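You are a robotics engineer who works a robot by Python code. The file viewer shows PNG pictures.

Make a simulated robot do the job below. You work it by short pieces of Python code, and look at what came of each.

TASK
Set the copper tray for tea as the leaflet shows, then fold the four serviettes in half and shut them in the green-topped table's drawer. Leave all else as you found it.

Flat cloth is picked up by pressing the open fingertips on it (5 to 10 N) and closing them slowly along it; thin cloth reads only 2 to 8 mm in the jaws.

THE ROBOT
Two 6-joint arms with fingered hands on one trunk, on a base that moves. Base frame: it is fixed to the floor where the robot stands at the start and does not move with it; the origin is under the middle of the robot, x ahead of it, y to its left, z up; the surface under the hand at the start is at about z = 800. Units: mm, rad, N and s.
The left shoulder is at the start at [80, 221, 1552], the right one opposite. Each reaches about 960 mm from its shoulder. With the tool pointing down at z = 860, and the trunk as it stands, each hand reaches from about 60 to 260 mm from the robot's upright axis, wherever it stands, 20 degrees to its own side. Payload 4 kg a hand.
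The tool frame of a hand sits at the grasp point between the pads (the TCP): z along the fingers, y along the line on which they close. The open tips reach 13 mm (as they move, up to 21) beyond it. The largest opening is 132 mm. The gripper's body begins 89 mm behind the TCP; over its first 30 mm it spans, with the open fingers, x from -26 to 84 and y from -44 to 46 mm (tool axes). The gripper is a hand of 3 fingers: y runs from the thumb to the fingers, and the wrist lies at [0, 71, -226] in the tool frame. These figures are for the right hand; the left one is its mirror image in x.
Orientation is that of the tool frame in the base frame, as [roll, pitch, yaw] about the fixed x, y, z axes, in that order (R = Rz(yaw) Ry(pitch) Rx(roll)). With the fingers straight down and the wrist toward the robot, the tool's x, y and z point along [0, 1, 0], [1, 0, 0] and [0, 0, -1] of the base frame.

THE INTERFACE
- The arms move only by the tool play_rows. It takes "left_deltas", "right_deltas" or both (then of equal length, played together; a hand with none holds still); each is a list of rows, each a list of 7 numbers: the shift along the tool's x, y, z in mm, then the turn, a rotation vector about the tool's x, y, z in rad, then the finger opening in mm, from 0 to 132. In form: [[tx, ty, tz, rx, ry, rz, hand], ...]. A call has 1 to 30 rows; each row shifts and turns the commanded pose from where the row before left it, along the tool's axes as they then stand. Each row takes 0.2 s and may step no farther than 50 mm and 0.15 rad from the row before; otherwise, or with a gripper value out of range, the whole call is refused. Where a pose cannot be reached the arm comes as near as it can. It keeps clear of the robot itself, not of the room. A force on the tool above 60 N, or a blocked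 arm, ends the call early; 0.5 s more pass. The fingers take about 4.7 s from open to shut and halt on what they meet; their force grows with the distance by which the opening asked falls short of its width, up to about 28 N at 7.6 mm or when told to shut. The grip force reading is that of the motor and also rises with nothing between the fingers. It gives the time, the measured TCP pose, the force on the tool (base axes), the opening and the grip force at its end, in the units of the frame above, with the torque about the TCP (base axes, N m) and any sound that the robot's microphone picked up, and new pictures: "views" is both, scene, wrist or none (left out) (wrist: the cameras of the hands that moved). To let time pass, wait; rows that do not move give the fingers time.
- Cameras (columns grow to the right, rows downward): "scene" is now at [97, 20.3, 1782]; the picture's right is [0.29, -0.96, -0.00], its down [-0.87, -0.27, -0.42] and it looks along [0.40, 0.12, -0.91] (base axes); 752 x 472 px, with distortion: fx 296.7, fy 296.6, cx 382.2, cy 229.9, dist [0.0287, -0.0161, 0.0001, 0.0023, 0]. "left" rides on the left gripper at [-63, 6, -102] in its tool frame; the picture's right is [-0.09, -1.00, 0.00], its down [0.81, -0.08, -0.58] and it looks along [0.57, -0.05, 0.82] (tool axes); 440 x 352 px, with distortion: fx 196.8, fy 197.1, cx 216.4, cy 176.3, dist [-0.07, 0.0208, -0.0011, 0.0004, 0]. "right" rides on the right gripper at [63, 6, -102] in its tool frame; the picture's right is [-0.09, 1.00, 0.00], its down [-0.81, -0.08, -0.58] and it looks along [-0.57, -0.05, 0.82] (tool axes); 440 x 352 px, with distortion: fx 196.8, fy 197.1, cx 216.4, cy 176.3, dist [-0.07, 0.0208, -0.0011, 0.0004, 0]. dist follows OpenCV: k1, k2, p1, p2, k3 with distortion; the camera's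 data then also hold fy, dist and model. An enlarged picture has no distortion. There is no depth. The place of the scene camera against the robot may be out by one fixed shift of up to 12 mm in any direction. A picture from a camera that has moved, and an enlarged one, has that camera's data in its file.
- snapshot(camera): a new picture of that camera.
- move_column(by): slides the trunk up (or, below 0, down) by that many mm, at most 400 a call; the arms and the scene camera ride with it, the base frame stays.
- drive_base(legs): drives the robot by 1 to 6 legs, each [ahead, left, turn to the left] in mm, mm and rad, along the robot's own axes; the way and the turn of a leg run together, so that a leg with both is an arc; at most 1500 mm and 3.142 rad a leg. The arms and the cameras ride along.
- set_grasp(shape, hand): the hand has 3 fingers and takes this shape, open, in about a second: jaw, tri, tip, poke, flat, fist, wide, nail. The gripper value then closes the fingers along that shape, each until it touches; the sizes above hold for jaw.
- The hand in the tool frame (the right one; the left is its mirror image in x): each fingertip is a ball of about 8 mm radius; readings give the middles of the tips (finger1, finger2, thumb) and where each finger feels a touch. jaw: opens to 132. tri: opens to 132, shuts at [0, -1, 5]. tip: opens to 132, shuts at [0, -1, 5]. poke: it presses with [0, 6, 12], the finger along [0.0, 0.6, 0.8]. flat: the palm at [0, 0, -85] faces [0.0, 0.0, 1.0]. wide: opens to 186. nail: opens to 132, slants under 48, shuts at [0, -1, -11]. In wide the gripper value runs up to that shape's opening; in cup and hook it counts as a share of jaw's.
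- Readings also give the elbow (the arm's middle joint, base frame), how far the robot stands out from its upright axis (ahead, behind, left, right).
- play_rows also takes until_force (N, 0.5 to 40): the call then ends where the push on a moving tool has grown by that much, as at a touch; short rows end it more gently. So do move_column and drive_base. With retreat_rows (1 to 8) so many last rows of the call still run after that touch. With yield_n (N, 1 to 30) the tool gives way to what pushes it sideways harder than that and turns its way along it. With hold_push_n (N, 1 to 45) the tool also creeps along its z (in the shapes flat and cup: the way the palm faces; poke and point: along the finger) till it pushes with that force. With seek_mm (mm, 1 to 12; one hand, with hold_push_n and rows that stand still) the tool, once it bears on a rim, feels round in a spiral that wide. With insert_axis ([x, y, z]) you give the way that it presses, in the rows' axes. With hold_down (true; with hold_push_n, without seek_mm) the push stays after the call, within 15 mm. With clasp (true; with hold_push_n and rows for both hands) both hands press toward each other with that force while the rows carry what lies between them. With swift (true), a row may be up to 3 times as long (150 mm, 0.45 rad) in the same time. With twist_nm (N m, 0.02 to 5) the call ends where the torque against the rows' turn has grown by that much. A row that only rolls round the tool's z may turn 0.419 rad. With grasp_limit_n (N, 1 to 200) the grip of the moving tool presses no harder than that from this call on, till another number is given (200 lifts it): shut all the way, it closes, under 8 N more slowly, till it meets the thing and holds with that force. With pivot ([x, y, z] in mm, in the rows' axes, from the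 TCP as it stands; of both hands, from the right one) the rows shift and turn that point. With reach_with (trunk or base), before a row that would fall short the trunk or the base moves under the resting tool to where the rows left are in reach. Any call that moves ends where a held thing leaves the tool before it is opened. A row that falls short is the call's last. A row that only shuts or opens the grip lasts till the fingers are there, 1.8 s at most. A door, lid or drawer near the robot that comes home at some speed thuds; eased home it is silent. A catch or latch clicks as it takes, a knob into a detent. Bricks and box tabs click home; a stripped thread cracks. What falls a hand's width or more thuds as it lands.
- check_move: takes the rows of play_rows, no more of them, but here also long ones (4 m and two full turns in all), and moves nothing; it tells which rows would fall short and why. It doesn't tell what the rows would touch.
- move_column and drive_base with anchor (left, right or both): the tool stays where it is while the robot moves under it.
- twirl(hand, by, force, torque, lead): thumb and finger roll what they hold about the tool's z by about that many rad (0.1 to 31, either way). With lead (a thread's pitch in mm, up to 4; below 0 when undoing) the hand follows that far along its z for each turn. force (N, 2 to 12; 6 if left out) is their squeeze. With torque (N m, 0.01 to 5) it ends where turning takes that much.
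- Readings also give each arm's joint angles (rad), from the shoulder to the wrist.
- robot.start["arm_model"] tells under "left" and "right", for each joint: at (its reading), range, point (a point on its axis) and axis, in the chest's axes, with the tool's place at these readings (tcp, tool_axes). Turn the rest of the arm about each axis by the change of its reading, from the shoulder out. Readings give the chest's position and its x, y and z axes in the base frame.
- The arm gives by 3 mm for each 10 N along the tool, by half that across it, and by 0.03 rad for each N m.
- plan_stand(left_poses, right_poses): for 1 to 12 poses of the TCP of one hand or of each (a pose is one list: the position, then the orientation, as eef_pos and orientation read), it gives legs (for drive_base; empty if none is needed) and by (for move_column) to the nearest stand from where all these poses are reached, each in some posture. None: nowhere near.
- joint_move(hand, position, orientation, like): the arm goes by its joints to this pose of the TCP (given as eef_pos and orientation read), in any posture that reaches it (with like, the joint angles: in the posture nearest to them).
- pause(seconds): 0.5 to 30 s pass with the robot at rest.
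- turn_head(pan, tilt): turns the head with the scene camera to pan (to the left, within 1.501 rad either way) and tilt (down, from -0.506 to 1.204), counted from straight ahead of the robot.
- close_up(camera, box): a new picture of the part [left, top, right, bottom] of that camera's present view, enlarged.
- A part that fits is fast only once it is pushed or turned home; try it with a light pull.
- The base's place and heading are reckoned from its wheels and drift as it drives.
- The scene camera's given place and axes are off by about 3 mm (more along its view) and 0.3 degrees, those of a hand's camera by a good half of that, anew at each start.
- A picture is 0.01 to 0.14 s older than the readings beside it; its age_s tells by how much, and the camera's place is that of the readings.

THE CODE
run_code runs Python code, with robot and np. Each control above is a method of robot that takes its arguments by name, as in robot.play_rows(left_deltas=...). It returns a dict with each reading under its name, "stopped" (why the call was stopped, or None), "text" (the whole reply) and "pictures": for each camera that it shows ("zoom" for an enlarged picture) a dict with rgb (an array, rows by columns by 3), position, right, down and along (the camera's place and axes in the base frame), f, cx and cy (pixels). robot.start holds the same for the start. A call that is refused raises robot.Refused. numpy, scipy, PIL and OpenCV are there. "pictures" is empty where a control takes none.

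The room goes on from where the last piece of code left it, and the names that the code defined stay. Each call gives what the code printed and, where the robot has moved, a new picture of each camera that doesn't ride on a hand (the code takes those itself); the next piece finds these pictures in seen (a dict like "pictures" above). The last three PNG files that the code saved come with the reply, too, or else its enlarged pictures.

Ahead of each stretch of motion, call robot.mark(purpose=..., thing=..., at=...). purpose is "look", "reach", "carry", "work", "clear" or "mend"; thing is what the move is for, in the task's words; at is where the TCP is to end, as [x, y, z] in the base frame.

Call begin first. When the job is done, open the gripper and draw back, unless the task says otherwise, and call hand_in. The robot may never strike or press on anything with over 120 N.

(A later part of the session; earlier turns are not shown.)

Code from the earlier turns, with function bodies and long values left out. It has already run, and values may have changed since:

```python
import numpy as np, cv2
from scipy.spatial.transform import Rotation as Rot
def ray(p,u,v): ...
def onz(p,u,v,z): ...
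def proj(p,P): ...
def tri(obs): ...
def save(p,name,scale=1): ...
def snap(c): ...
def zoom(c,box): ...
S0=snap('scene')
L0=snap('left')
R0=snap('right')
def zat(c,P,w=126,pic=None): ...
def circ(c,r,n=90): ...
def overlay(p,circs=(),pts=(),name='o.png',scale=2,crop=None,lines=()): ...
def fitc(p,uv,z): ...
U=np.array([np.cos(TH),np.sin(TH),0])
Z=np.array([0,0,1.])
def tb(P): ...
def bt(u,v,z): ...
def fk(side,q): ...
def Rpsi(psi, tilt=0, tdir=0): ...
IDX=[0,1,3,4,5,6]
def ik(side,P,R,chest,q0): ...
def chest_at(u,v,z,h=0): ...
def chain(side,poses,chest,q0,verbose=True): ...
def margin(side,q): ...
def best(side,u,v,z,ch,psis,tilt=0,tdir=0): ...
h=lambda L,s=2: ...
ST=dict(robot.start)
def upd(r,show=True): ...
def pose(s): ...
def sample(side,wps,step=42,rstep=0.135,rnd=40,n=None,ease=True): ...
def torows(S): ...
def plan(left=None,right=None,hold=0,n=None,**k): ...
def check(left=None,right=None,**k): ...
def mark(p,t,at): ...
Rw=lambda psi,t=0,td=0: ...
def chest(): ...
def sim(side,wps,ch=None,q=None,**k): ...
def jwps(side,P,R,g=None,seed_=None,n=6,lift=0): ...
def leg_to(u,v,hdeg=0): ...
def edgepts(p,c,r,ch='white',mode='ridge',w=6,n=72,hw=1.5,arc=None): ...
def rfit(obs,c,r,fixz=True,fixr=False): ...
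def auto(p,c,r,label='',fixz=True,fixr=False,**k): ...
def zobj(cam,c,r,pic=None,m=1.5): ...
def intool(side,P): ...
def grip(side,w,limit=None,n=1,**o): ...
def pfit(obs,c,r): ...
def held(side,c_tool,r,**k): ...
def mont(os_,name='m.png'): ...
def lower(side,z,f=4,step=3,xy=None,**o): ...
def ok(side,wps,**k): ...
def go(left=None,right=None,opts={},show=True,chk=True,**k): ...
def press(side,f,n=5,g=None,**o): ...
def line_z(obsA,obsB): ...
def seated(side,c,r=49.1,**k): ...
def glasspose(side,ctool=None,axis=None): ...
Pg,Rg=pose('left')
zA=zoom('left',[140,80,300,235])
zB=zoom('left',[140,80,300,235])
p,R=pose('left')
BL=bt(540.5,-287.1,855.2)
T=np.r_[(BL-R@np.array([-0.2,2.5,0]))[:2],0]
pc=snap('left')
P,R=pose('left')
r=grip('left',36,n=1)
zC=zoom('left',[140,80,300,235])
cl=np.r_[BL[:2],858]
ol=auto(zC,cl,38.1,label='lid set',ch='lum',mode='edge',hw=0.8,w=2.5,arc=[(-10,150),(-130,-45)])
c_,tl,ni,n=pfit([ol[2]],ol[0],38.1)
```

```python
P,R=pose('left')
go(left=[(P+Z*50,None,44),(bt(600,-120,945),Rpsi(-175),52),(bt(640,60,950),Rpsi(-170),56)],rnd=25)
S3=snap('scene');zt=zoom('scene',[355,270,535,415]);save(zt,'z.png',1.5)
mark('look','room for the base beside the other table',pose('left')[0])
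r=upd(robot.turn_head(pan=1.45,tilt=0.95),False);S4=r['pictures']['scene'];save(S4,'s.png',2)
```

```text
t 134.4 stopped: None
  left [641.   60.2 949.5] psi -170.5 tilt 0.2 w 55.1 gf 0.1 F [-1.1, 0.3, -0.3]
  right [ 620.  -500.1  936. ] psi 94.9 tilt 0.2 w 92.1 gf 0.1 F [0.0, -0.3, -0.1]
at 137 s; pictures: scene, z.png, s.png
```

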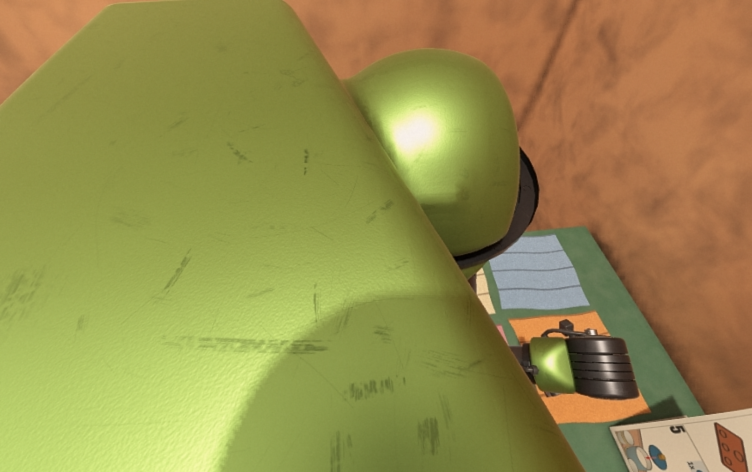

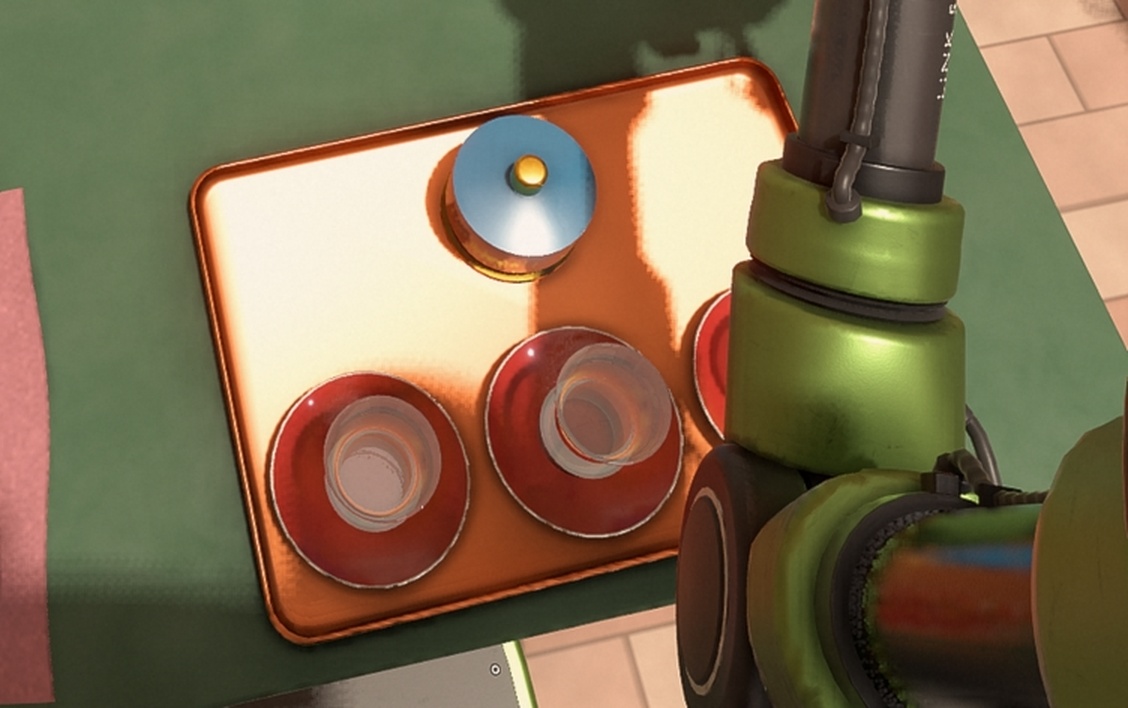

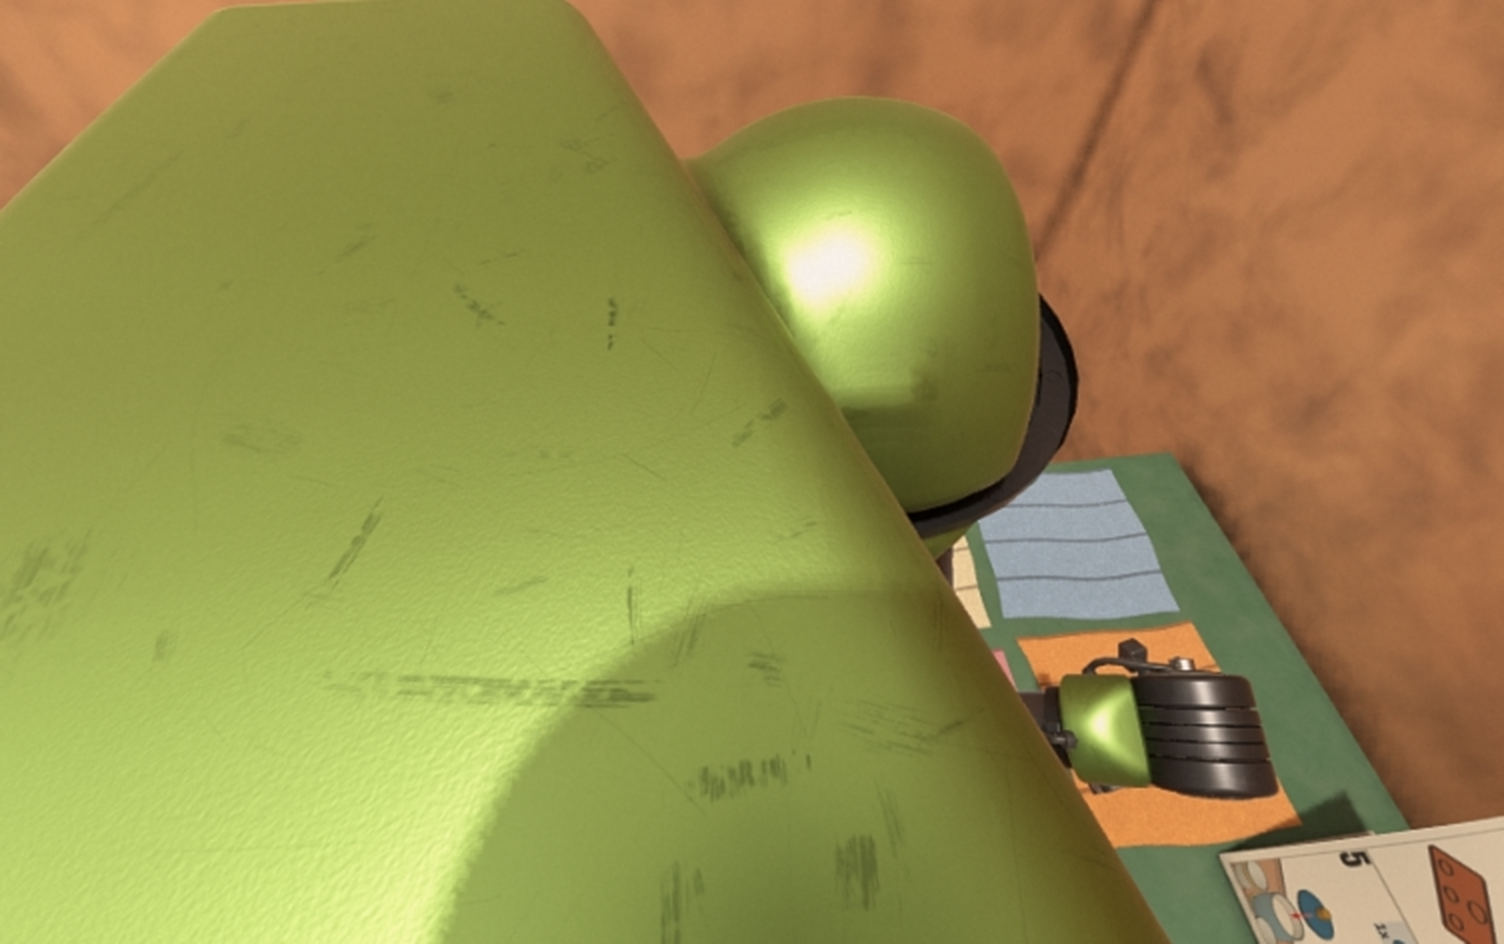

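```python
print('leg foot L0',tb(onz(L0,*h([(655,225)])[0],0)),'S0',tb(onz(S0,310,357.5,0)))
o_,d_=ray(L0,410,325);print('green thing',tb(o_),tb(d_)*1000)
print('column',[tb(onz(R0,*h([x])[0],280)) for x in [(168,203),(85,10),(100,232)]])
def emu(side,stand,wps,cut=170):
    # wps in table coords for a robot at stand (u,v,trunk z,heading deg): test from here by the same relative poses
    cp,cR=chest();hR=Rot.from_euler('z',np.arctan2(cR[1,0],cR[0,0])).as_matrix()
    sp,sR=chest_at(*stand);M=hR@sR.T
    P,R=pose(side);rows=[];qs=np.array(ST[side+'_joint angles']);info=[]
    for w in wps:
        Q=cp+M@(w[0]-sp);RQ=M@w[1]
        rv=Rot.from_matrix(R.T@RQ).as_rotvec();rows.append(list(map(float,np.r_[R.T@(Q-P),rv,50])));worst=0
        for s in np.linspace(0,1,7)[1:]:
            qs,e,pts=ik(side,P+(Q-P)*s,R@Rot.from_rotvec(rv*s).as_matrix(),(cp,cR),qs);worst=max(worst,e)
        info.append('   e%.0f %s elbow rel %s'%(worst,np.array2string(qs[IDX],precision=2),(cR.T@(pts[3]-cp)).round()))
        P,R=Q,RQ
    t=robot.check_move(**{side+'_deltas':rows})['text'].split('\n')[0][:cut]
    return t,info
def show(x): print(x[0]);[print(i) for i in x[1]]
for stand in [(-210,130,1390,0),(-210,30,1390,0),(-260,130,1390,0)]:
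    print('== stand',stand)
    print('L thumb on top');show(emu('left',stand,[(bt(250,230,900),Rpsi(-175,25,0)),(bt(265,214,765),Rpsi(180,48,0)),(bt(306,214,730),Rpsi(180,48,0)),(bt(56,214,730),Rpsi(180,48,0))]))
    print('R thumb on top');show(emu('right',stand,[(bt(250,0,920),Rpsi(150,20,0)),(bt(265,214,765),Rpsi(180,48,0)),(bt(306,214,730),Rpsi(180,48,0)),(bt(56,214,730),Rpsi(180,48,0))]))
    print('R fingers on top');show(emu('right',stand,[(bt(250,-100,920),Rpsi(50,35,0)),(bt(265,214,765),Rpsi(0,55,0)),(bt(306,214,730),Rpsi(0,55,0)),(bt(56,214,730),Rpsi(0,55,0))]))
    print('L fingers on top');show(emu('left',stand,[(bt(260,280,900),Rpsi(-100,30,0)),(bt(265,214,765),Rpsi(0,55,0)),(bt(306,214,730),Rpsi(0,55,0)),(bt(56,214,730),Rpsi(0,55,0))]))
```

```text
leg foot L0 [-165.   443.5    0. ] S0 [-42.3 415.1   0. ]
green thing [440.6 314.1 957.4] [-805.7  551.7 -215.7]
column [array([ -28. , -129.7,  280. ]), array([-66.8, 121. , 280. ]), array([-169.8, -188.5,  280. ])]
== stand (-210, 130, 1390, 0)
L thumb on top
every row is in reach
   e0 [-0.51 -0.32  2.15 -0.68 -0.9  -2.36] elbow rel [   5.  261. -367.]
   e0 [-0.64 -0.31  1.51 -1.97 -0.71 -1.03] elbow rel [  15.  266. -369.]
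   e0 [-0.55 -0.17  1.28 -2.16 -0.68 -0.84] elbow rel [  54.  234. -376.]
   e0 [-1.76 -0.46  1.49 -1.44 -1.71 -1.01] elbow rel [ 102.  352. -352.]
R thumb on top
every row is in reach
   e0 [-0.47 -0.24  2.2  -0.74 -1.25 -2.11] elbow rel [  31. -245. -373.]
   e0 [-1.03  0.03  1.19 -1.74 -1.05 -1.19] elbow rel [ 102. -180. -374.]
   e0 [-0.94  0.16  0.91 -1.88 -1.01 -0.99] elbow rel [ 135. -143. -364.]
   e0 [-1.66 -0.06  1.17 -1.5  -1.63 -1.11] elbow rel [  76. -205. -376.]
R fingers on top
every row is in reach
   e0 [-0.15 -0.18  2.2  -0.57 -1.94 -0.79] elbow rel [  48. -226. -376.]
   e0 [-0.88  0.06  1.43 -0.21 -1.32  0.91] elbow rel [ 115. -176. -372.]
   e0 [-0.8   0.16  1.19 -0.2  -1.18  0.86] elbow rel [ 145. -151. -364.]
   e0 [-1.42 -0.16  1.55 -0.26 -1.37  1.47] elbow rel [  74. -243. -376.]
L fingers on top
every row is in reach
   e0 [-0.48 -0.19  2.08 -0.9  -1.64 -1.26] elbow rel [  49.  235. -375.]
   e0 [-0.49 -0.23  1.73 -0.13 -1.26  0.52] elbow rel [  33.  244. -373.]
   e0 [-0.43 -0.12  1.51 -0.12 -1.16  0.47] elbow rel [  72.  223. -376.]
   e0 [-1.25 -0.57  1.84 -0.27 -1.2   1.34] elbow rel [  23.  384. -335.]
== stand (-210, 30, 1390, 0)
L thumb on top
left hand would fall short: row 4 (row 4: joint 1 at its end (1 is at the shoulder); short by 16.0 mm and 0.0 rad; the last pose is in reach with the trunk moved by 150.0
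   e0 [-0.12 -0.41  2.22 -0.25 -0.7  -2.83] elbow rel [ -38.  234. -359.]
   e0 [-0.2  -0.41  1.58 -2.63 -0.41 -0.47] elbow rel [ -34.  242. -359.]
   e0 [-0.16 -0.26  1.36 -2.78 -0.46 -0.32] elbow rel [  18.  230. -372.]
   e12 [-1.87 -0.67  1.58 -1.33 -1.78 -0.89] elbow rel [ 136.  414. -317.]
R thumb on top
right hand would fall short: row 3 (row 3: the arm is stretched; short by 8.0 mm and 0.0 rad; another posture of the arm reaches the last pose; with reach_with the robot 
   e0 [-0.74 -0.08  2.05 -0.88 -1.44 -1.94] elbow rel [  82. -217. -377.]
   e0 [-1.15  0.32  0.8  -1.73 -1.17 -1.1 ] elbow rel [ 140.  -82. -344.]
   e5 [-1.06  0.59  0.21 -1.92 -1.17 -0.74] elbow rel [ 194.  -12. -290.]
   e17 [-1.64  0.61  0.03 -1.49 -1.65 -0.66] elbow rel [  59.   24. -285.]
R fingers on top
right hand would fall short: row 1, 2, 3, 4 (row 1: joint 5 at its end (1 is at the shoulder); short by 83.0 mm and 0.279 rad; another posture of the arm reaches the last
   e13 [-0.45 -0.14  2.14 -0.58 -2.01 -0.52] elbow rel [  64. -228. -376.]
   e7 [-1.01  0.3   1.12 -0.23 -1.28  1.06] elbow rel [ 155.  -97. -347.]
   e0 [-0.94  0.43  0.81 -0.24 -1.09  1.04] elbow rel [ 189.  -67. -325.]
   e0 [-1.46  0.11  1.26 -0.27 -1.35  1.52] elbow rel [  86. -142. -368.]
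L fingers on top
every row is in reach
   e0 [-0.15 -0.27  2.16 -0.78 -1.4  -1.46] elbow rel [  14.  230. -371.]
   e0 [-0.14 -0.32  1.79 -0.04 -1.22  0.15] elbow rel [  -2.  232. -368.]
   e0 [-0.12 -0.19  1.58 -0.03 -1.13  0.13] elbow rel [  45.  224. -375.]
   e0 [-0.68 -0.78  1.91 -0.2  -0.94  0.78] elbow rel [-106.  369. -294.]
== stand (-260, 130, 1390, 0)
L thumb on top
every row is in reach
   e0 [-0.43 -0.2   2.05 -0.6  -0.87 -2.46] elbow rel [  44.  236. -375.]
   e0 [-0.53 -0.2   1.43 -2.05 -0.6  -0.99] elbow rel [  44.  240. -375.]
   e0 [-0.46 -0.06  1.17 -2.26 -0.61 -0.77] elbow rel [  92.  213. -376.]
   e0 [-1.4  -0.47  1.49 -1.63 -1.4  -1.02] elbow rel [  54.  352. -352.]
R thumb on top
every row is in reach
   e0 [-0.4  -0.12  2.08 -0.7  -1.22 -2.17] elbow rel [  72. -224. -377.]
   e0 [-0.92  0.11  1.09 -1.8  -0.95 -1.14] elbow rel [ 125. -159. -368.]
   e0 [-0.84  0.28  0.74 -1.98 -0.94 -0.9 ] elbow rel [ 170. -118. -350.]
   e0 [-1.49 -0.06  1.17 -1.57 -1.48 -1.12] elbow rel [  79. -205. -376.]
R fingers on top
right hand would fall short: row 2 (row 2: the arm would meet the other arm; short by 4.0 mm and 0.017 rad; another posture of the arm reaches the last pose; with reach_w
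   e0 [-0.13 -0.05  2.07 -0.57 -1.93 -0.81] elbow rel [  98. -219. -376.]
   e0 [-0.79  0.15  1.31 -0.19 -1.29  0.82] elbow rel [ 144. -154. -364.]
   e0 [-0.72  0.28  1.04 -0.19 -1.13  0.79] elbow rel [ 181. -129. -350.]
   e0 [-1.27 -0.13  1.53 -0.26 -1.33  1.32] elbow rel [  74. -232. -377.]
L fingers on top
every row is in reach
   e0 [-0.41 -0.07  1.97 -0.88 -1.59 -1.31] elbow rel [  90.  215. -376.]
   e0 [-0.42 -0.12  1.62 -0.11 -1.26  0.44] elbow rel [  72.  222. -376.]
   e0 [-0.38  0.01  1.38 -0.1  -1.15  0.41] elbow rel [ 116.  205. -374.]
   e0 [-0.96 -0.52  1.82 -0.23 -1.16  1.04] elbow rel [ -10.  346. -344.]
at 137 s; pictures: scene
```

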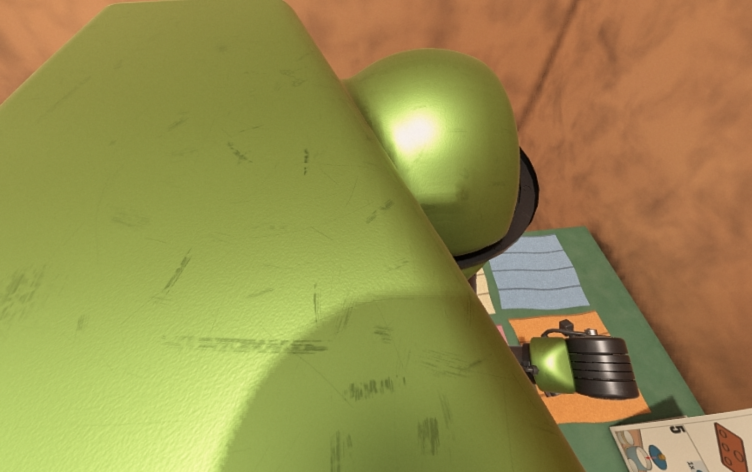

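```python
mark('reach','drawer handle',bt(306,214,730))
r=upd(robot.turn_head(pan=0.15,tilt=1.08),False)
r=upd(robot.drive_base(legs=[leg_to(-215,105)]));print(r['robot x, y, heading'],tb(r['chest position']),r['stands out'])
S5=snap('scene');save(S5,'s.png',2);save(snap('left'),'l.png',2);save(snap('right'),'r.png',2)
```

```text
t 141.7 stopped: None
  left [198.6 255.9 949.8] psi -170.6 tilt 0.1 w 55.1 gf 0.2 F [-0.3, 0.9, -0.5]
  right [ 175.7 -304.6  936.2] psi 94.7 tilt 0.2 w 92.1 gf 0.0 F [0.0, -0.6, -0.1]
[-195.9, 146.8, -0.176] [-218.6  106.8 1391.3] [490.0, 290.0, 310.0, 490.0]
at 142 s; pictures: scene, s.png, l.png, r.png
```

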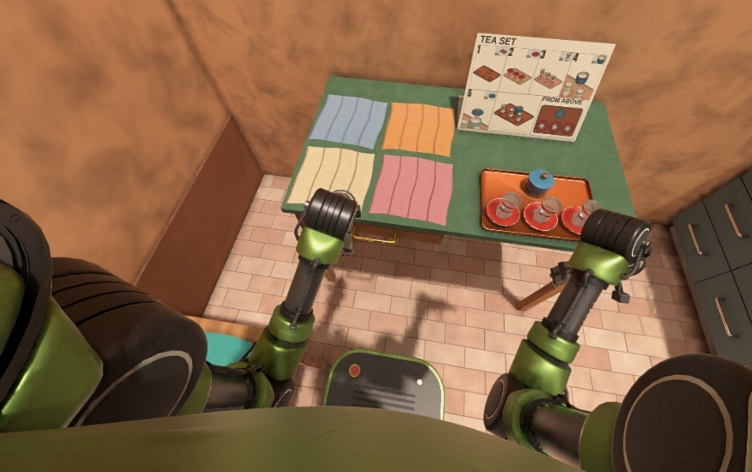

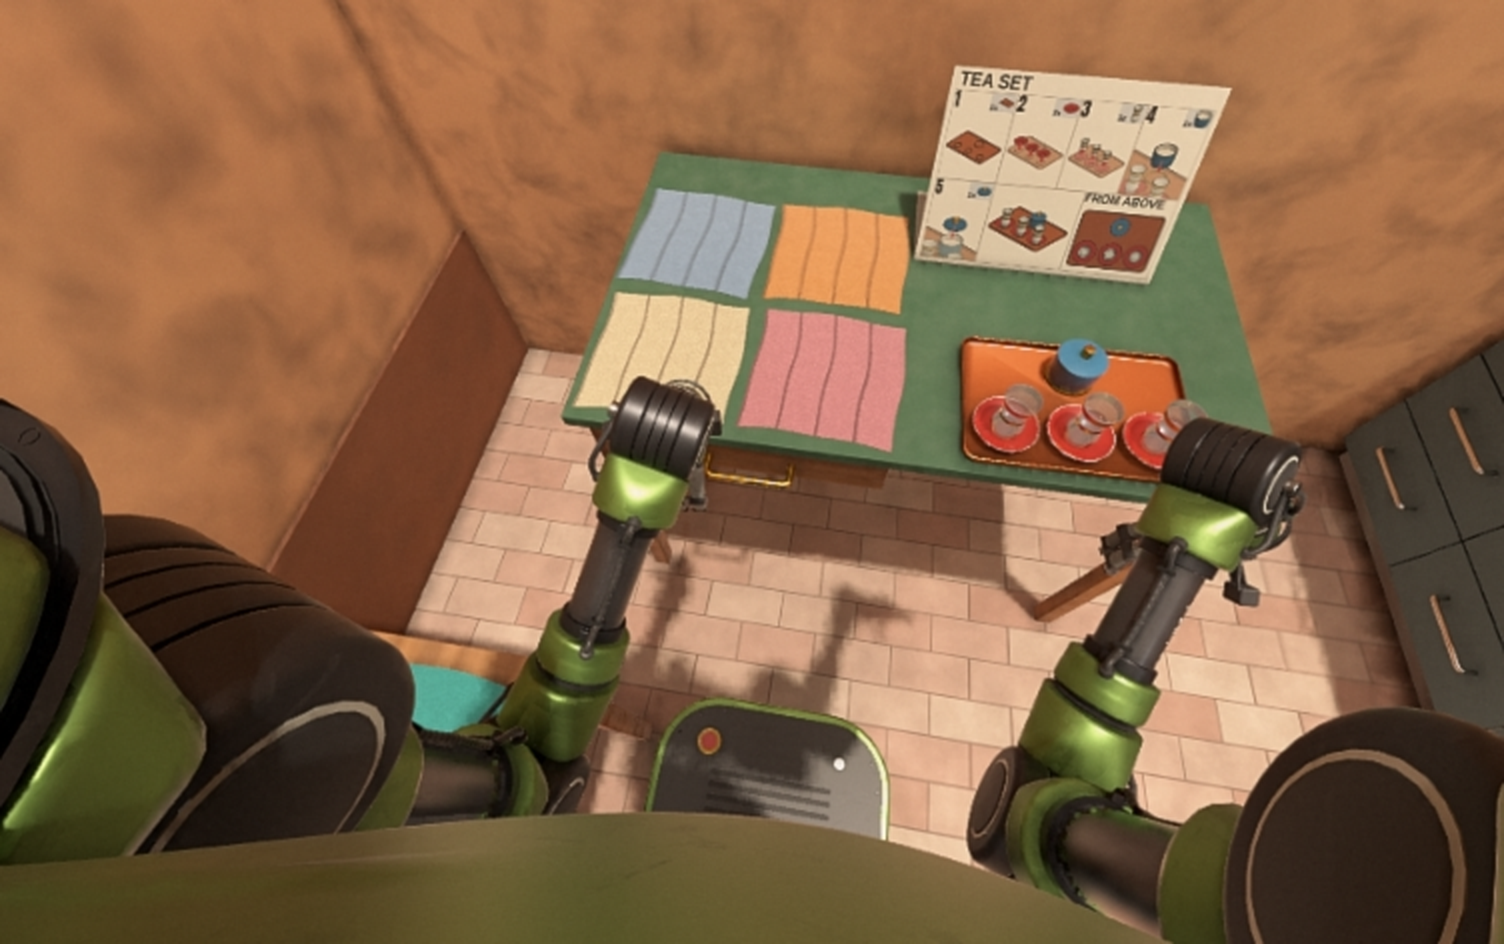

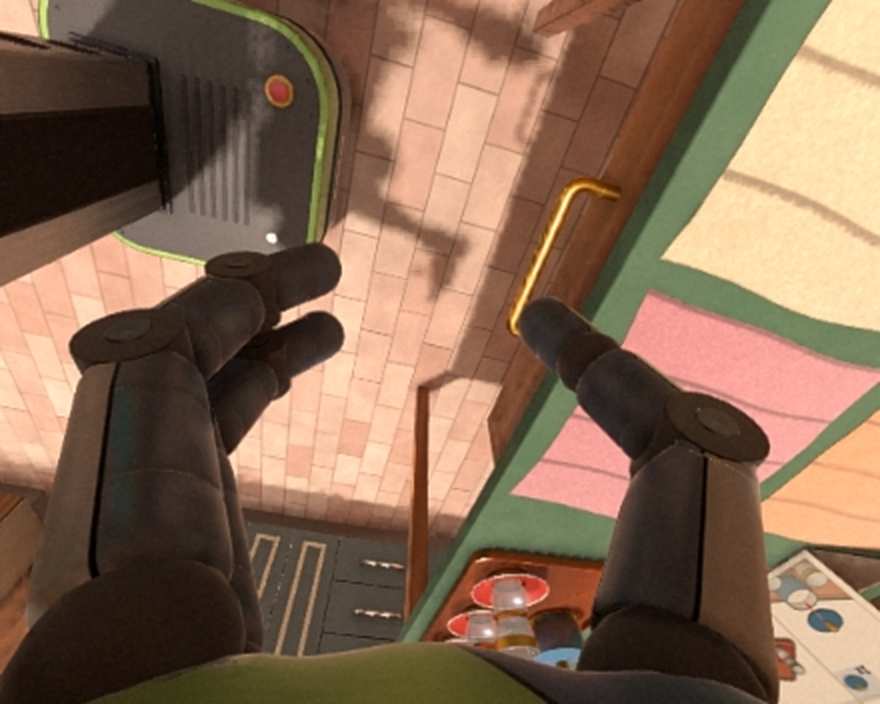

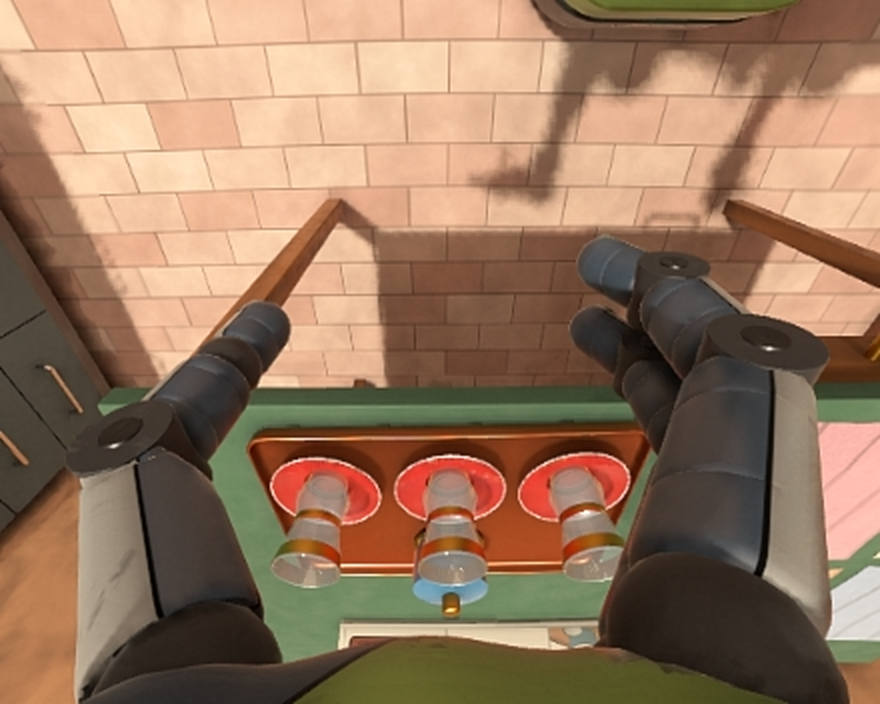

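```python
L5=snap('left');R5=snap('right')
ZH=zoom('scene',[335,205,461,284]);ZHl=zoom('left',[215,60,365,240]);ZT=zoom('right',[110,200,330,320])
save(ZH,'a.png',1.5);save(ZHl,'b.png',2);save(ZT,'c.png',2.5)
print('column',[tb(onz(L5,*h([x])[0],280))-tb(ST['chest position']) for x in [(157,60),(166,210)]])
print('base',[tb(onz(L5,*h([x])[0],280))-tb(ST['chest position']) for x in [(330,130),(200,262),(180,0)]])
```

```text
column [array([  -47.7,   136.4, -1111.3]), array([  -59.4,  -114.6, -1111.3])]
base [array([  241.7,   100.8, -1111.3]), array([    0.7,  -211.3, -1111.3]), array([   -3.6,   223.5, -1111.3])]
at 142 s; pictures: a.png, b.png, c.png
```

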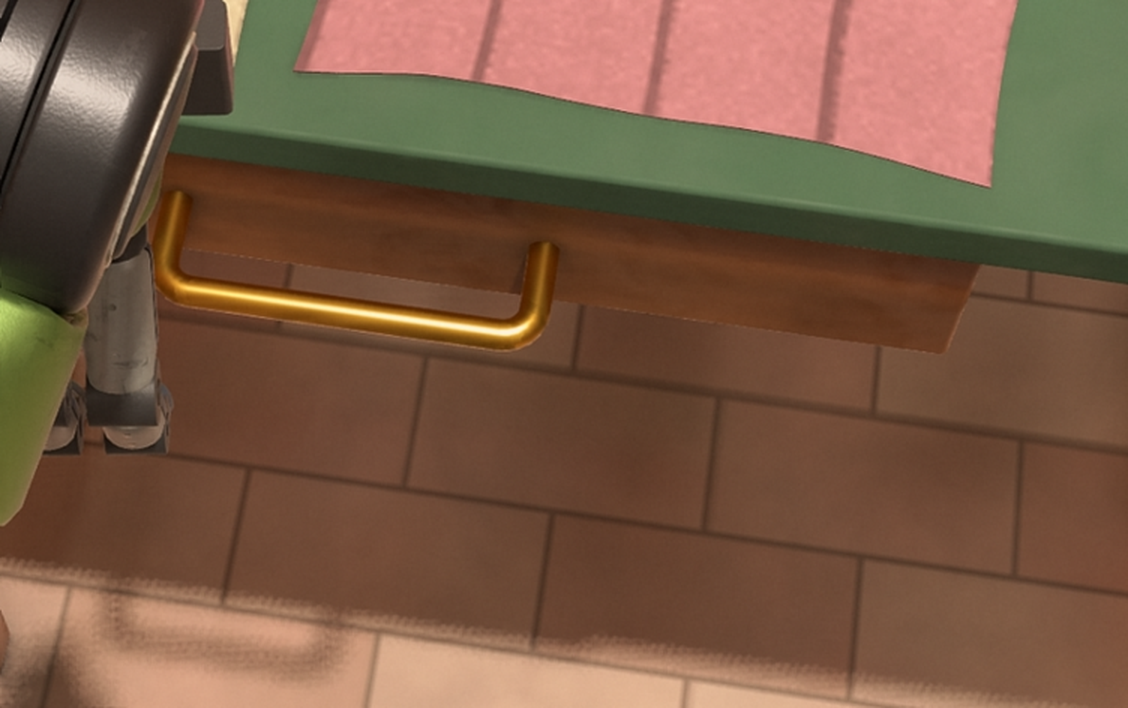

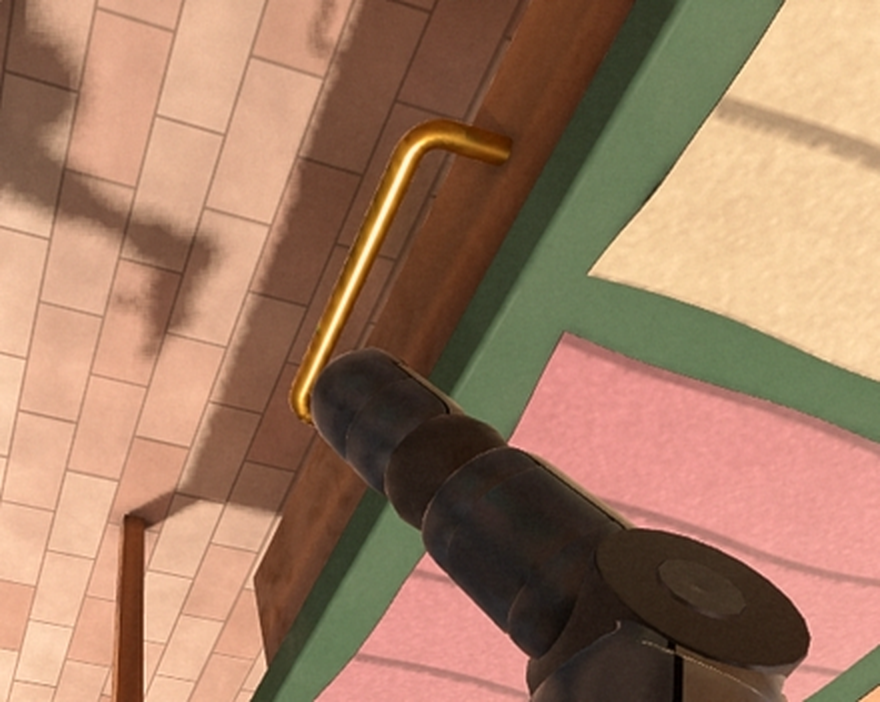

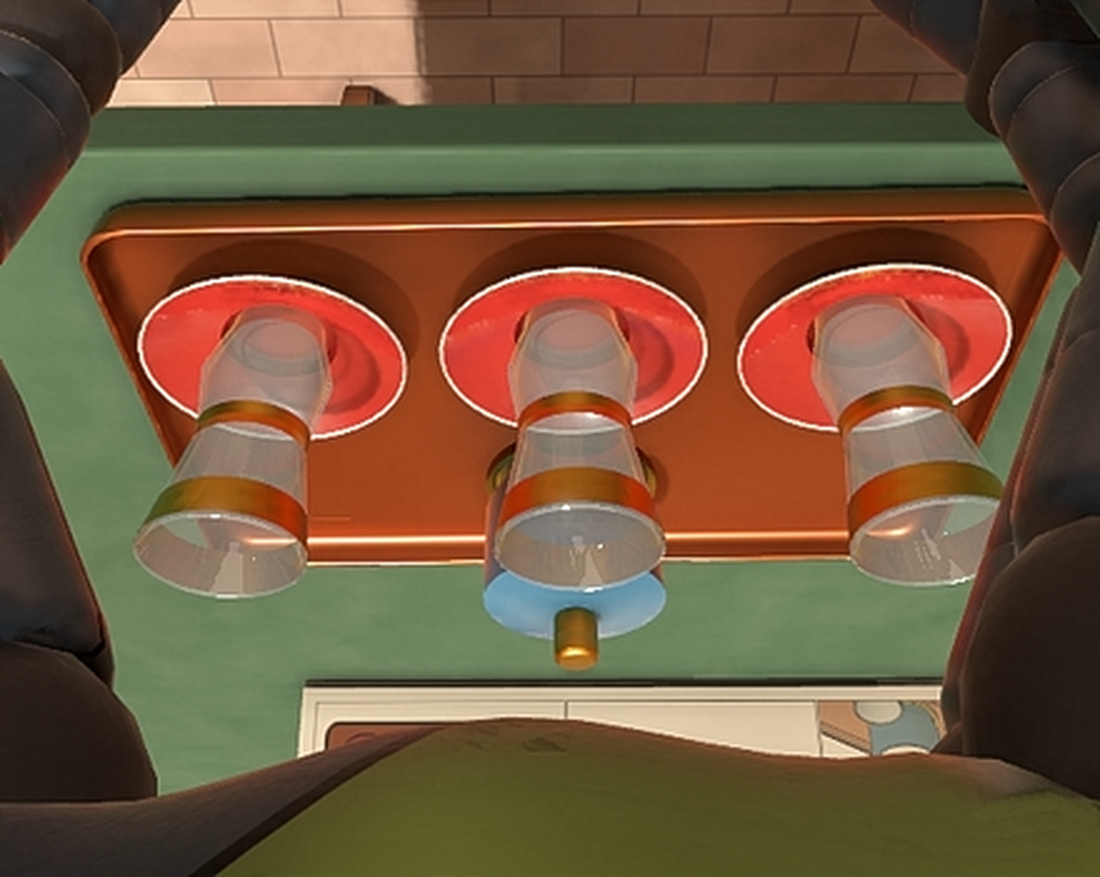

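```python
pa=onz(ZH,*h([(296,71)],1.5)[0],802);pb=onz(ZHl,*h([(566,333)])[0],802);print(tb(pa),tb(pb))
SOFF=pb-pa
def fix(p):
    q=dict(p);q['position']=np.array(p['position'])+SOFF;return q
ZHf=fix(ZH)
T2=lambda a,b: tri([(ZHf,*h([a],1.5)[0]),(ZHl,*h([b])[0])])
for n,a,b in [('left root',(179,197),(507,151)),('left corner',(164,288),(420,128)),('right corner',(530,338),(296,412)),('front low right',(943,352),(254,581))]:
    X,e=T2(a,b);print(n,tb(X),e)
print('edge',tb(onz(ZHl,*h([(620,100)])[0],800)),tb(onz(ZHf,*h([(600,178)],1.5)[0],800)))
print('right cam edge',tb(onz(ZT,*h([(570,150)],2.5)[0],800)),[tb(onz(ZT,*h([(570,103)],2.5)[0],z)) for z in (770,775,780)])
print('right cam drawer corner',tri([(ZHf,*h([(943,352)],1.5)[0]),(R5,*h([(826,338)])[0])]))
print('root from above',[tb(onz(ZHf,*h([(543,247)],1.5)[0],z)) for z in (710,720,730)])
```

```text
[370.8 236.9 802. ] [360.9 241.  802. ]
left root [340.9 286.1 731.5] [0.3, 0.3]
left corner [303.3 284.8 728.2] [0.3, 0.3]
right corner [301.8 145.2 731.6] [0.8, 0.8]
front low right [339.7 -13.3 689. ] [0.5, 0.5]
edge [333.4 315.5 800. ] [334.2 127.  800. ]
right cam edge [ 333.8 -293.9  800. ] [array([ 337.8, -292.9,  770. ]), array([ 333.6, -293.1,  775. ]), array([ 329.4, -293.3,  780. ])]
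right cam drawer corner (array([276.5, -45.5, 793.9]), [5.8, 5.8])
root from above [array([350.9, 146. , 710. ]), array([345.7, 145.7, 720. ]), array([340.5, 145.4, 730. ])]
at 142 s; pictures: none, as the robot has not moved
```

```python
ZP=fix(zoom('scene',[355,148,481,227]));ZO=fix(zoom('scene',[355,90,481,169]));ZBl=fix(zoom('scene',[285,85,411,164]))
def clothmask(p,hsv_lo,hsv_hi,seedP):
    hsv=cv2.cvtColor(np.ascontiguousarray(p['rgb']).astype('uint8'),cv2.COLOR_RGB2HSV);im=p['rgb'].astype(float)
    green=(im[...,1]>im[...,0]+4)&(im[...,1]>im[...,2]+8)
    m=cv2.morphologyEx((~green).astype('uint8'),cv2.MORPH_OPEN,np.ones((3,3),'uint8'))
    n,lab=cv2.connectedComponents(m);u,v=proj(p,seedP)[0]
    mm=(lab==lab[int(v),int(u)]).astype('uint8');cs=max(cv2.findContours(mm,cv2.RETR_EXTERNAL,cv2.CHAIN_APPROX_NONE)[0],key=len)[:,0]
    return np.array([tb(onz(p,a,b,802))[:2] for a,b in cs[::3]])
def midline(C,label):
    v0,v1=np.percentile(C[:,1],[1,99]);um=(C[:,0].min()+C[:,0].max())/2;out=[]
    for v in np.linspace(v0+25,v1-25,5):
        s=C[abs(C[:,1]-v)<4];a=s[s[:,0]<um][:,0].mean();b=s[s[:,0]>um][:,0].mean();out.append((v,a,b,(a+b)/2))
    s=C[abs(C[:,0]-um)<5];vm=(v0+v1)/2
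    print(label,'sides at mid',s[s[:,1]<vm][:,1].mean().round(1),s[s[:,1]>vm][:,1].mean().round(1));print(np.array(out))
CP=clothmask(ZP,0,0,bt(490,110,802));midline(CP,'pink')
CO=clothmask(ZO,0,0,bt(770,110,802));midline(CO,'orange')
CB=clothmask(ZBl,0,0,bt(770,380,802));midline(CB,'blue')
st=(-218.6,106.8,1350,0)
H=bt(304.5,215,730.5);Rh=Rpsi(180,55,0)
show(emu('right',st,[(bt(200,-100,880),Rpsi(140,20,0)),(H-Rh[:,2]*70,Rh),(H,Rh),(H-U*255,Rh),(H-U*255-Rh[:,2]*45,Rh)]))
```

```text
pink sides at mid -24.2 234.0
[[ -0.3 350.2 605.1 477.7]
 [ 53.9 358.7 611.6 485.2]
 [108.  360.2 618.3 489.2]
 [162.2 364.5 615.5 490. ]
 [216.3 363.  615.6 489.3]]
orange sides at mid -54.1 231.9
[[ -98.6  773.9 1018.3  896.1]
 [ -20.3  780.6  873.2  826.9]
 [  58.   643.4  895.1  769.3]
 [ 136.2  643.7  900.2  772. ]
 [ 214.5  642.8  894.6  768.7]]
blue sides at mid 252.2 509.1
[[276.3 633.8 887.  760.4]
 [330.4 643.8 894.8 769.3]
 [384.5 645.8 901.9 773.8]
 [438.7 651.  900.1 775.5]
 [492.8 651.1 902.2 776.7]]
every row is in reach
   e0 [-0.27 -0.4   2.33 -0.69 -1.21 -2.08] elbow rel [ -31. -252. -360.]
   e0 [-1.11  0.04  1.24 -1.8  -1.16 -1.21] elbow rel [ 100. -176. -373.]
   e0 [-0.98  0.19  0.92 -1.94 -1.1  -0.99] elbow rel [ 137. -132. -361.]
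   e0 [-1.68 -0.01  1.17 -1.61 -1.7  -1.16] elbow rel [  74. -188. -375.]
   e0 [-1.78 -0.03  1.27 -1.58 -1.8  -1.25] elbow rel [  72. -196. -376.]
at 142 s; pictures: scene, 420_zoom.png, 421_zoom.png, 422_zoom.png
```

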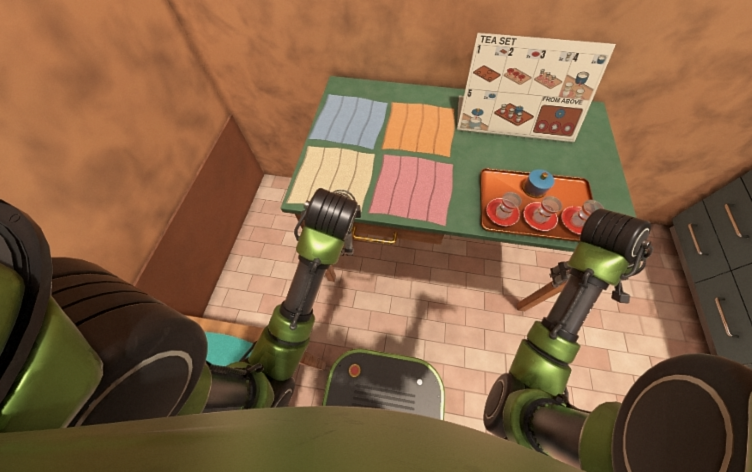

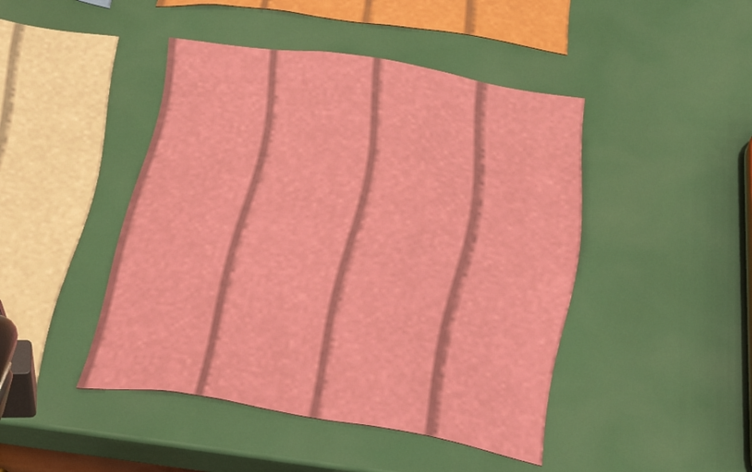

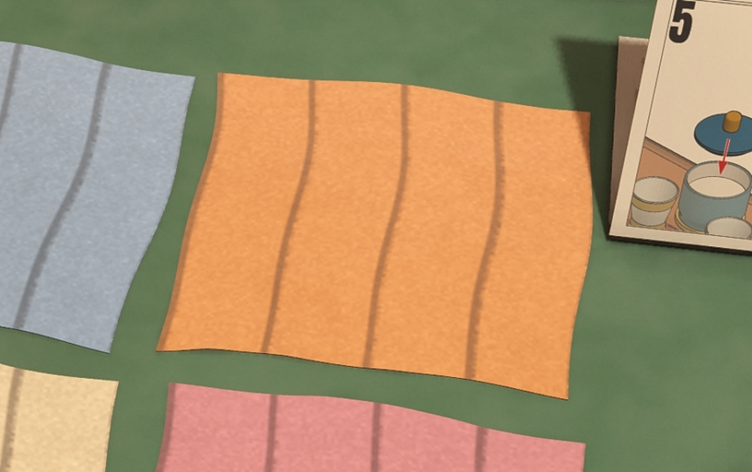

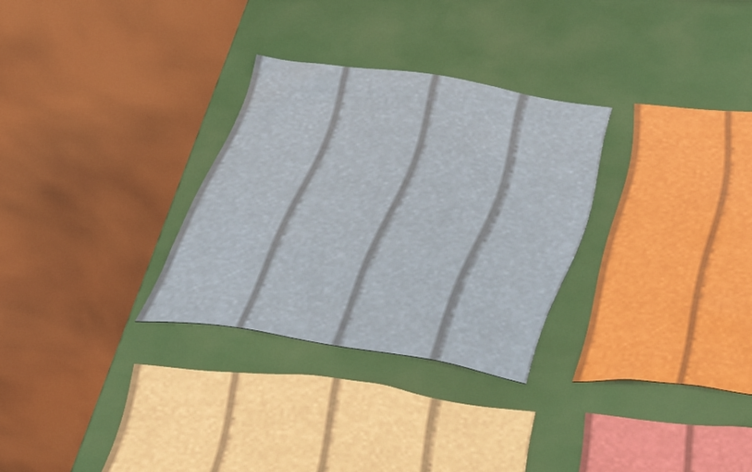

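```python
mark('reach','drawer handle',H)
r=upd(robot.move_column(by=float(1350-ST['chest position'][2])),False)
wl=[(bt(330,235,905),Rpsi(-175)),(bt(480,200,895),Rpsi(-180),56)]
wr=[(bt(195,-90,862),Rpsi(140,22,0),60),(H-Rh[:,2]*62,Rh,38)]
sim('left',wl);sim('right',wr)
go(left=wl,right=wr,rnd=60)
R6=snap('right');overlay(R6,pts=[H],lines=[(bt(303,145,730.5),bt(303,285,730.5))],name='r.png',scale=3)
```

```text
left worst err 0.0 min margin 0.09 [-0.22  0.55  1.34 -0.15 -1.21 -2.91] elbow [  81.  276. 1050.] wrist [ 409.  200. 1121.]
right worst err 0.0 min margin 0.25 [-1.1   0.05  1.21 -1.82 -1.15 -1.19] elbow [-116.  -64.  978.] wrist [ 28. 215. 838.]
t 147.2 stopped: None
  left [480.3 200.6 894.5] psi -179.8 tilt 0.2 w 55.1 gf 0.1 F [-0.9, 0.3, -0.4]
  right [253.6 215.6 765. ] psi -179.8 tilt 55.0 w 39.4 gf 0.2 F [0.4, -0.7, -0.8]
at 147 s; pictures: scene, r.png
```

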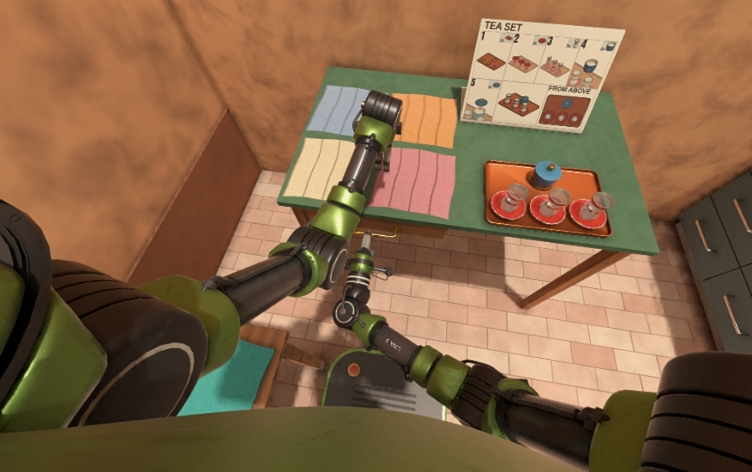

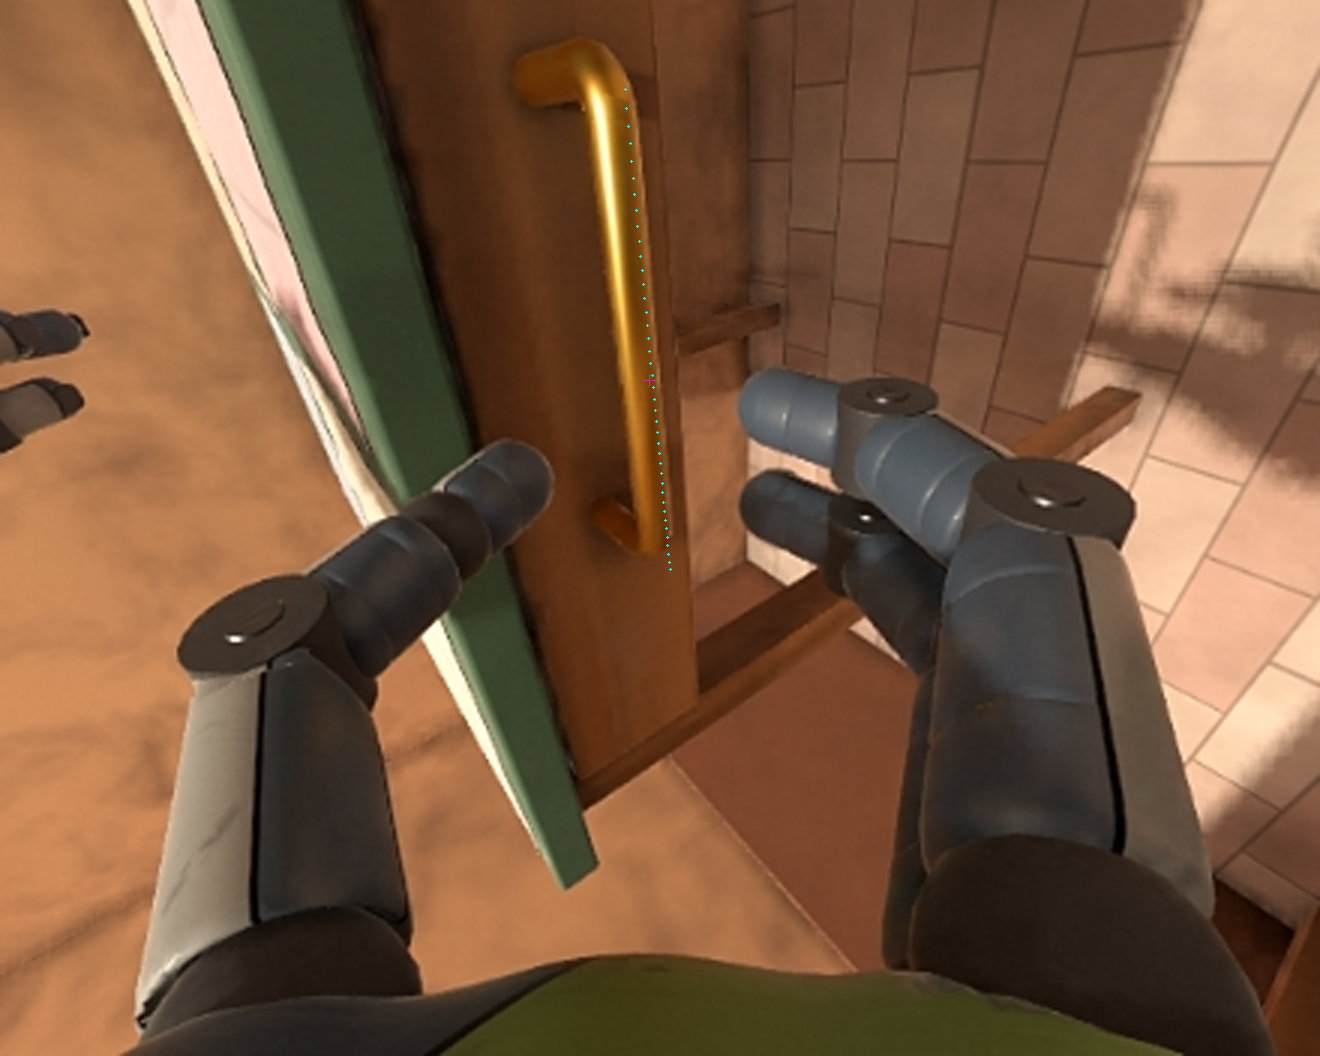

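```python
for z in (728,731,734,737):
    print(z,[tb(onz(R6,*h([x],3)[0],z)) for x in [(614,160),(634,350),(652,520),(519,80),(598,510)]])
print(tri([(R6,*h([(519,80)],3)[0]),(ZHf,*h([(543,247)],1.5)[0])]))
X,e=tri([(R6,*h([(519,80)],3)[0]),(ZHf,*h([(543,247)],1.5)[0])]);print(tb(X),e)
X,e=tri([(R6,*h([(598,510)],3)[0]),(ZHl,*h([(507,151)])[0])]);print(tb(X),e)
print('edge top',[tb(onz(R6,*h([x],3)[0],800)) for x in [(235,0),(400,470)]])
print('bar width',[ (np.linalg.norm(onz(R6,*h([(617,350)],3)[0],732)-onz(R6,*h([(652,350)],3)[0],732)))])
```

```text
728 [array([314.8, 159.3, 728. ]), array([315.1, 209.1, 728. ]), array([315.3, 271.1, 728. ]), array([363.1, 137.6, 728. ]), array([357.9, 287.6, 728. ])]
731 [array([310. , 159.1, 731. ]), array([310.2, 207.2, 731. ]), array([310.4, 267.2, 731. ]), array([356.6, 138. , 731. ]), array([351.7, 283.2, 731. ])]
734 [array([305.1, 158.8, 734. ]), array([305.4, 205.4, 734. ]), array([305.6, 263.3, 734. ]), array([350.2, 138.5, 734. ]), array([345.4, 278.8, 734. ])]
737 [array([300.3, 158.6, 737. ]), array([300.5, 203.5, 737. ]), array([300.7, 259.4, 737. ]), array([343.8, 139. , 737. ]), array([339.2, 274.4, 737. ])]
(array([353.2,  82.9, 742.1]), [2.7, 2.7])
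[333.7 142.4 742.1] [2.7, 2.7]
[344.9 283.1 731.3] [4.2, 4.2]
edge top [array([327.6, 124.4, 800. ]), array([337.1, 230.4, 800. ])]
bar width [np.float64(19.404722735722405)]
at 147 s; pictures: none, as the robot has not moved
```

```python
H=bt(304.3,212,734.8)
go(right=[(H-Rh[:,2]*25,Rh,36),(H,Rh,34)],step=20,rnd=8)
r=grip('right',0,limit=20,n=2)
save(snap('right'),'r.png',2)
```

```text
t 148.6 stopped: None
  left [480.5 199.8 894.7] psi -179.8 tilt 0.2 w 55.1 gf 0.0 F [-0.8, 0.8, -0.6]
  right [304.7 211.5 734.7] psi 179.8 tilt 54.9 w 33.0 gf 0.1 F [0.7, -0.4, -1.0]
t 151.1 stopped: None
  left [480.9 199.9 894.3] psi -179.8 tilt 0.2 w 55.1 gf 0.1 F [-1.0, 0.8, -0.5]
  right [304.9 211.7 734.5] psi 179.7 tilt 54.9 w 8.5 gf 20.1 F [3.1, -0.6, -1.1]
  | right_touch: [[10.3, 8.0, 4.9], [-12.1, 8.7, 3.3], [0.0, -3.8, 4.8]]
[[11.9, 13.6, 5.6], [-12.7, 13.2, 5.2], [-0.3, -10.1, 3.1]]
at 151 s; pictures: scene, r.png
```

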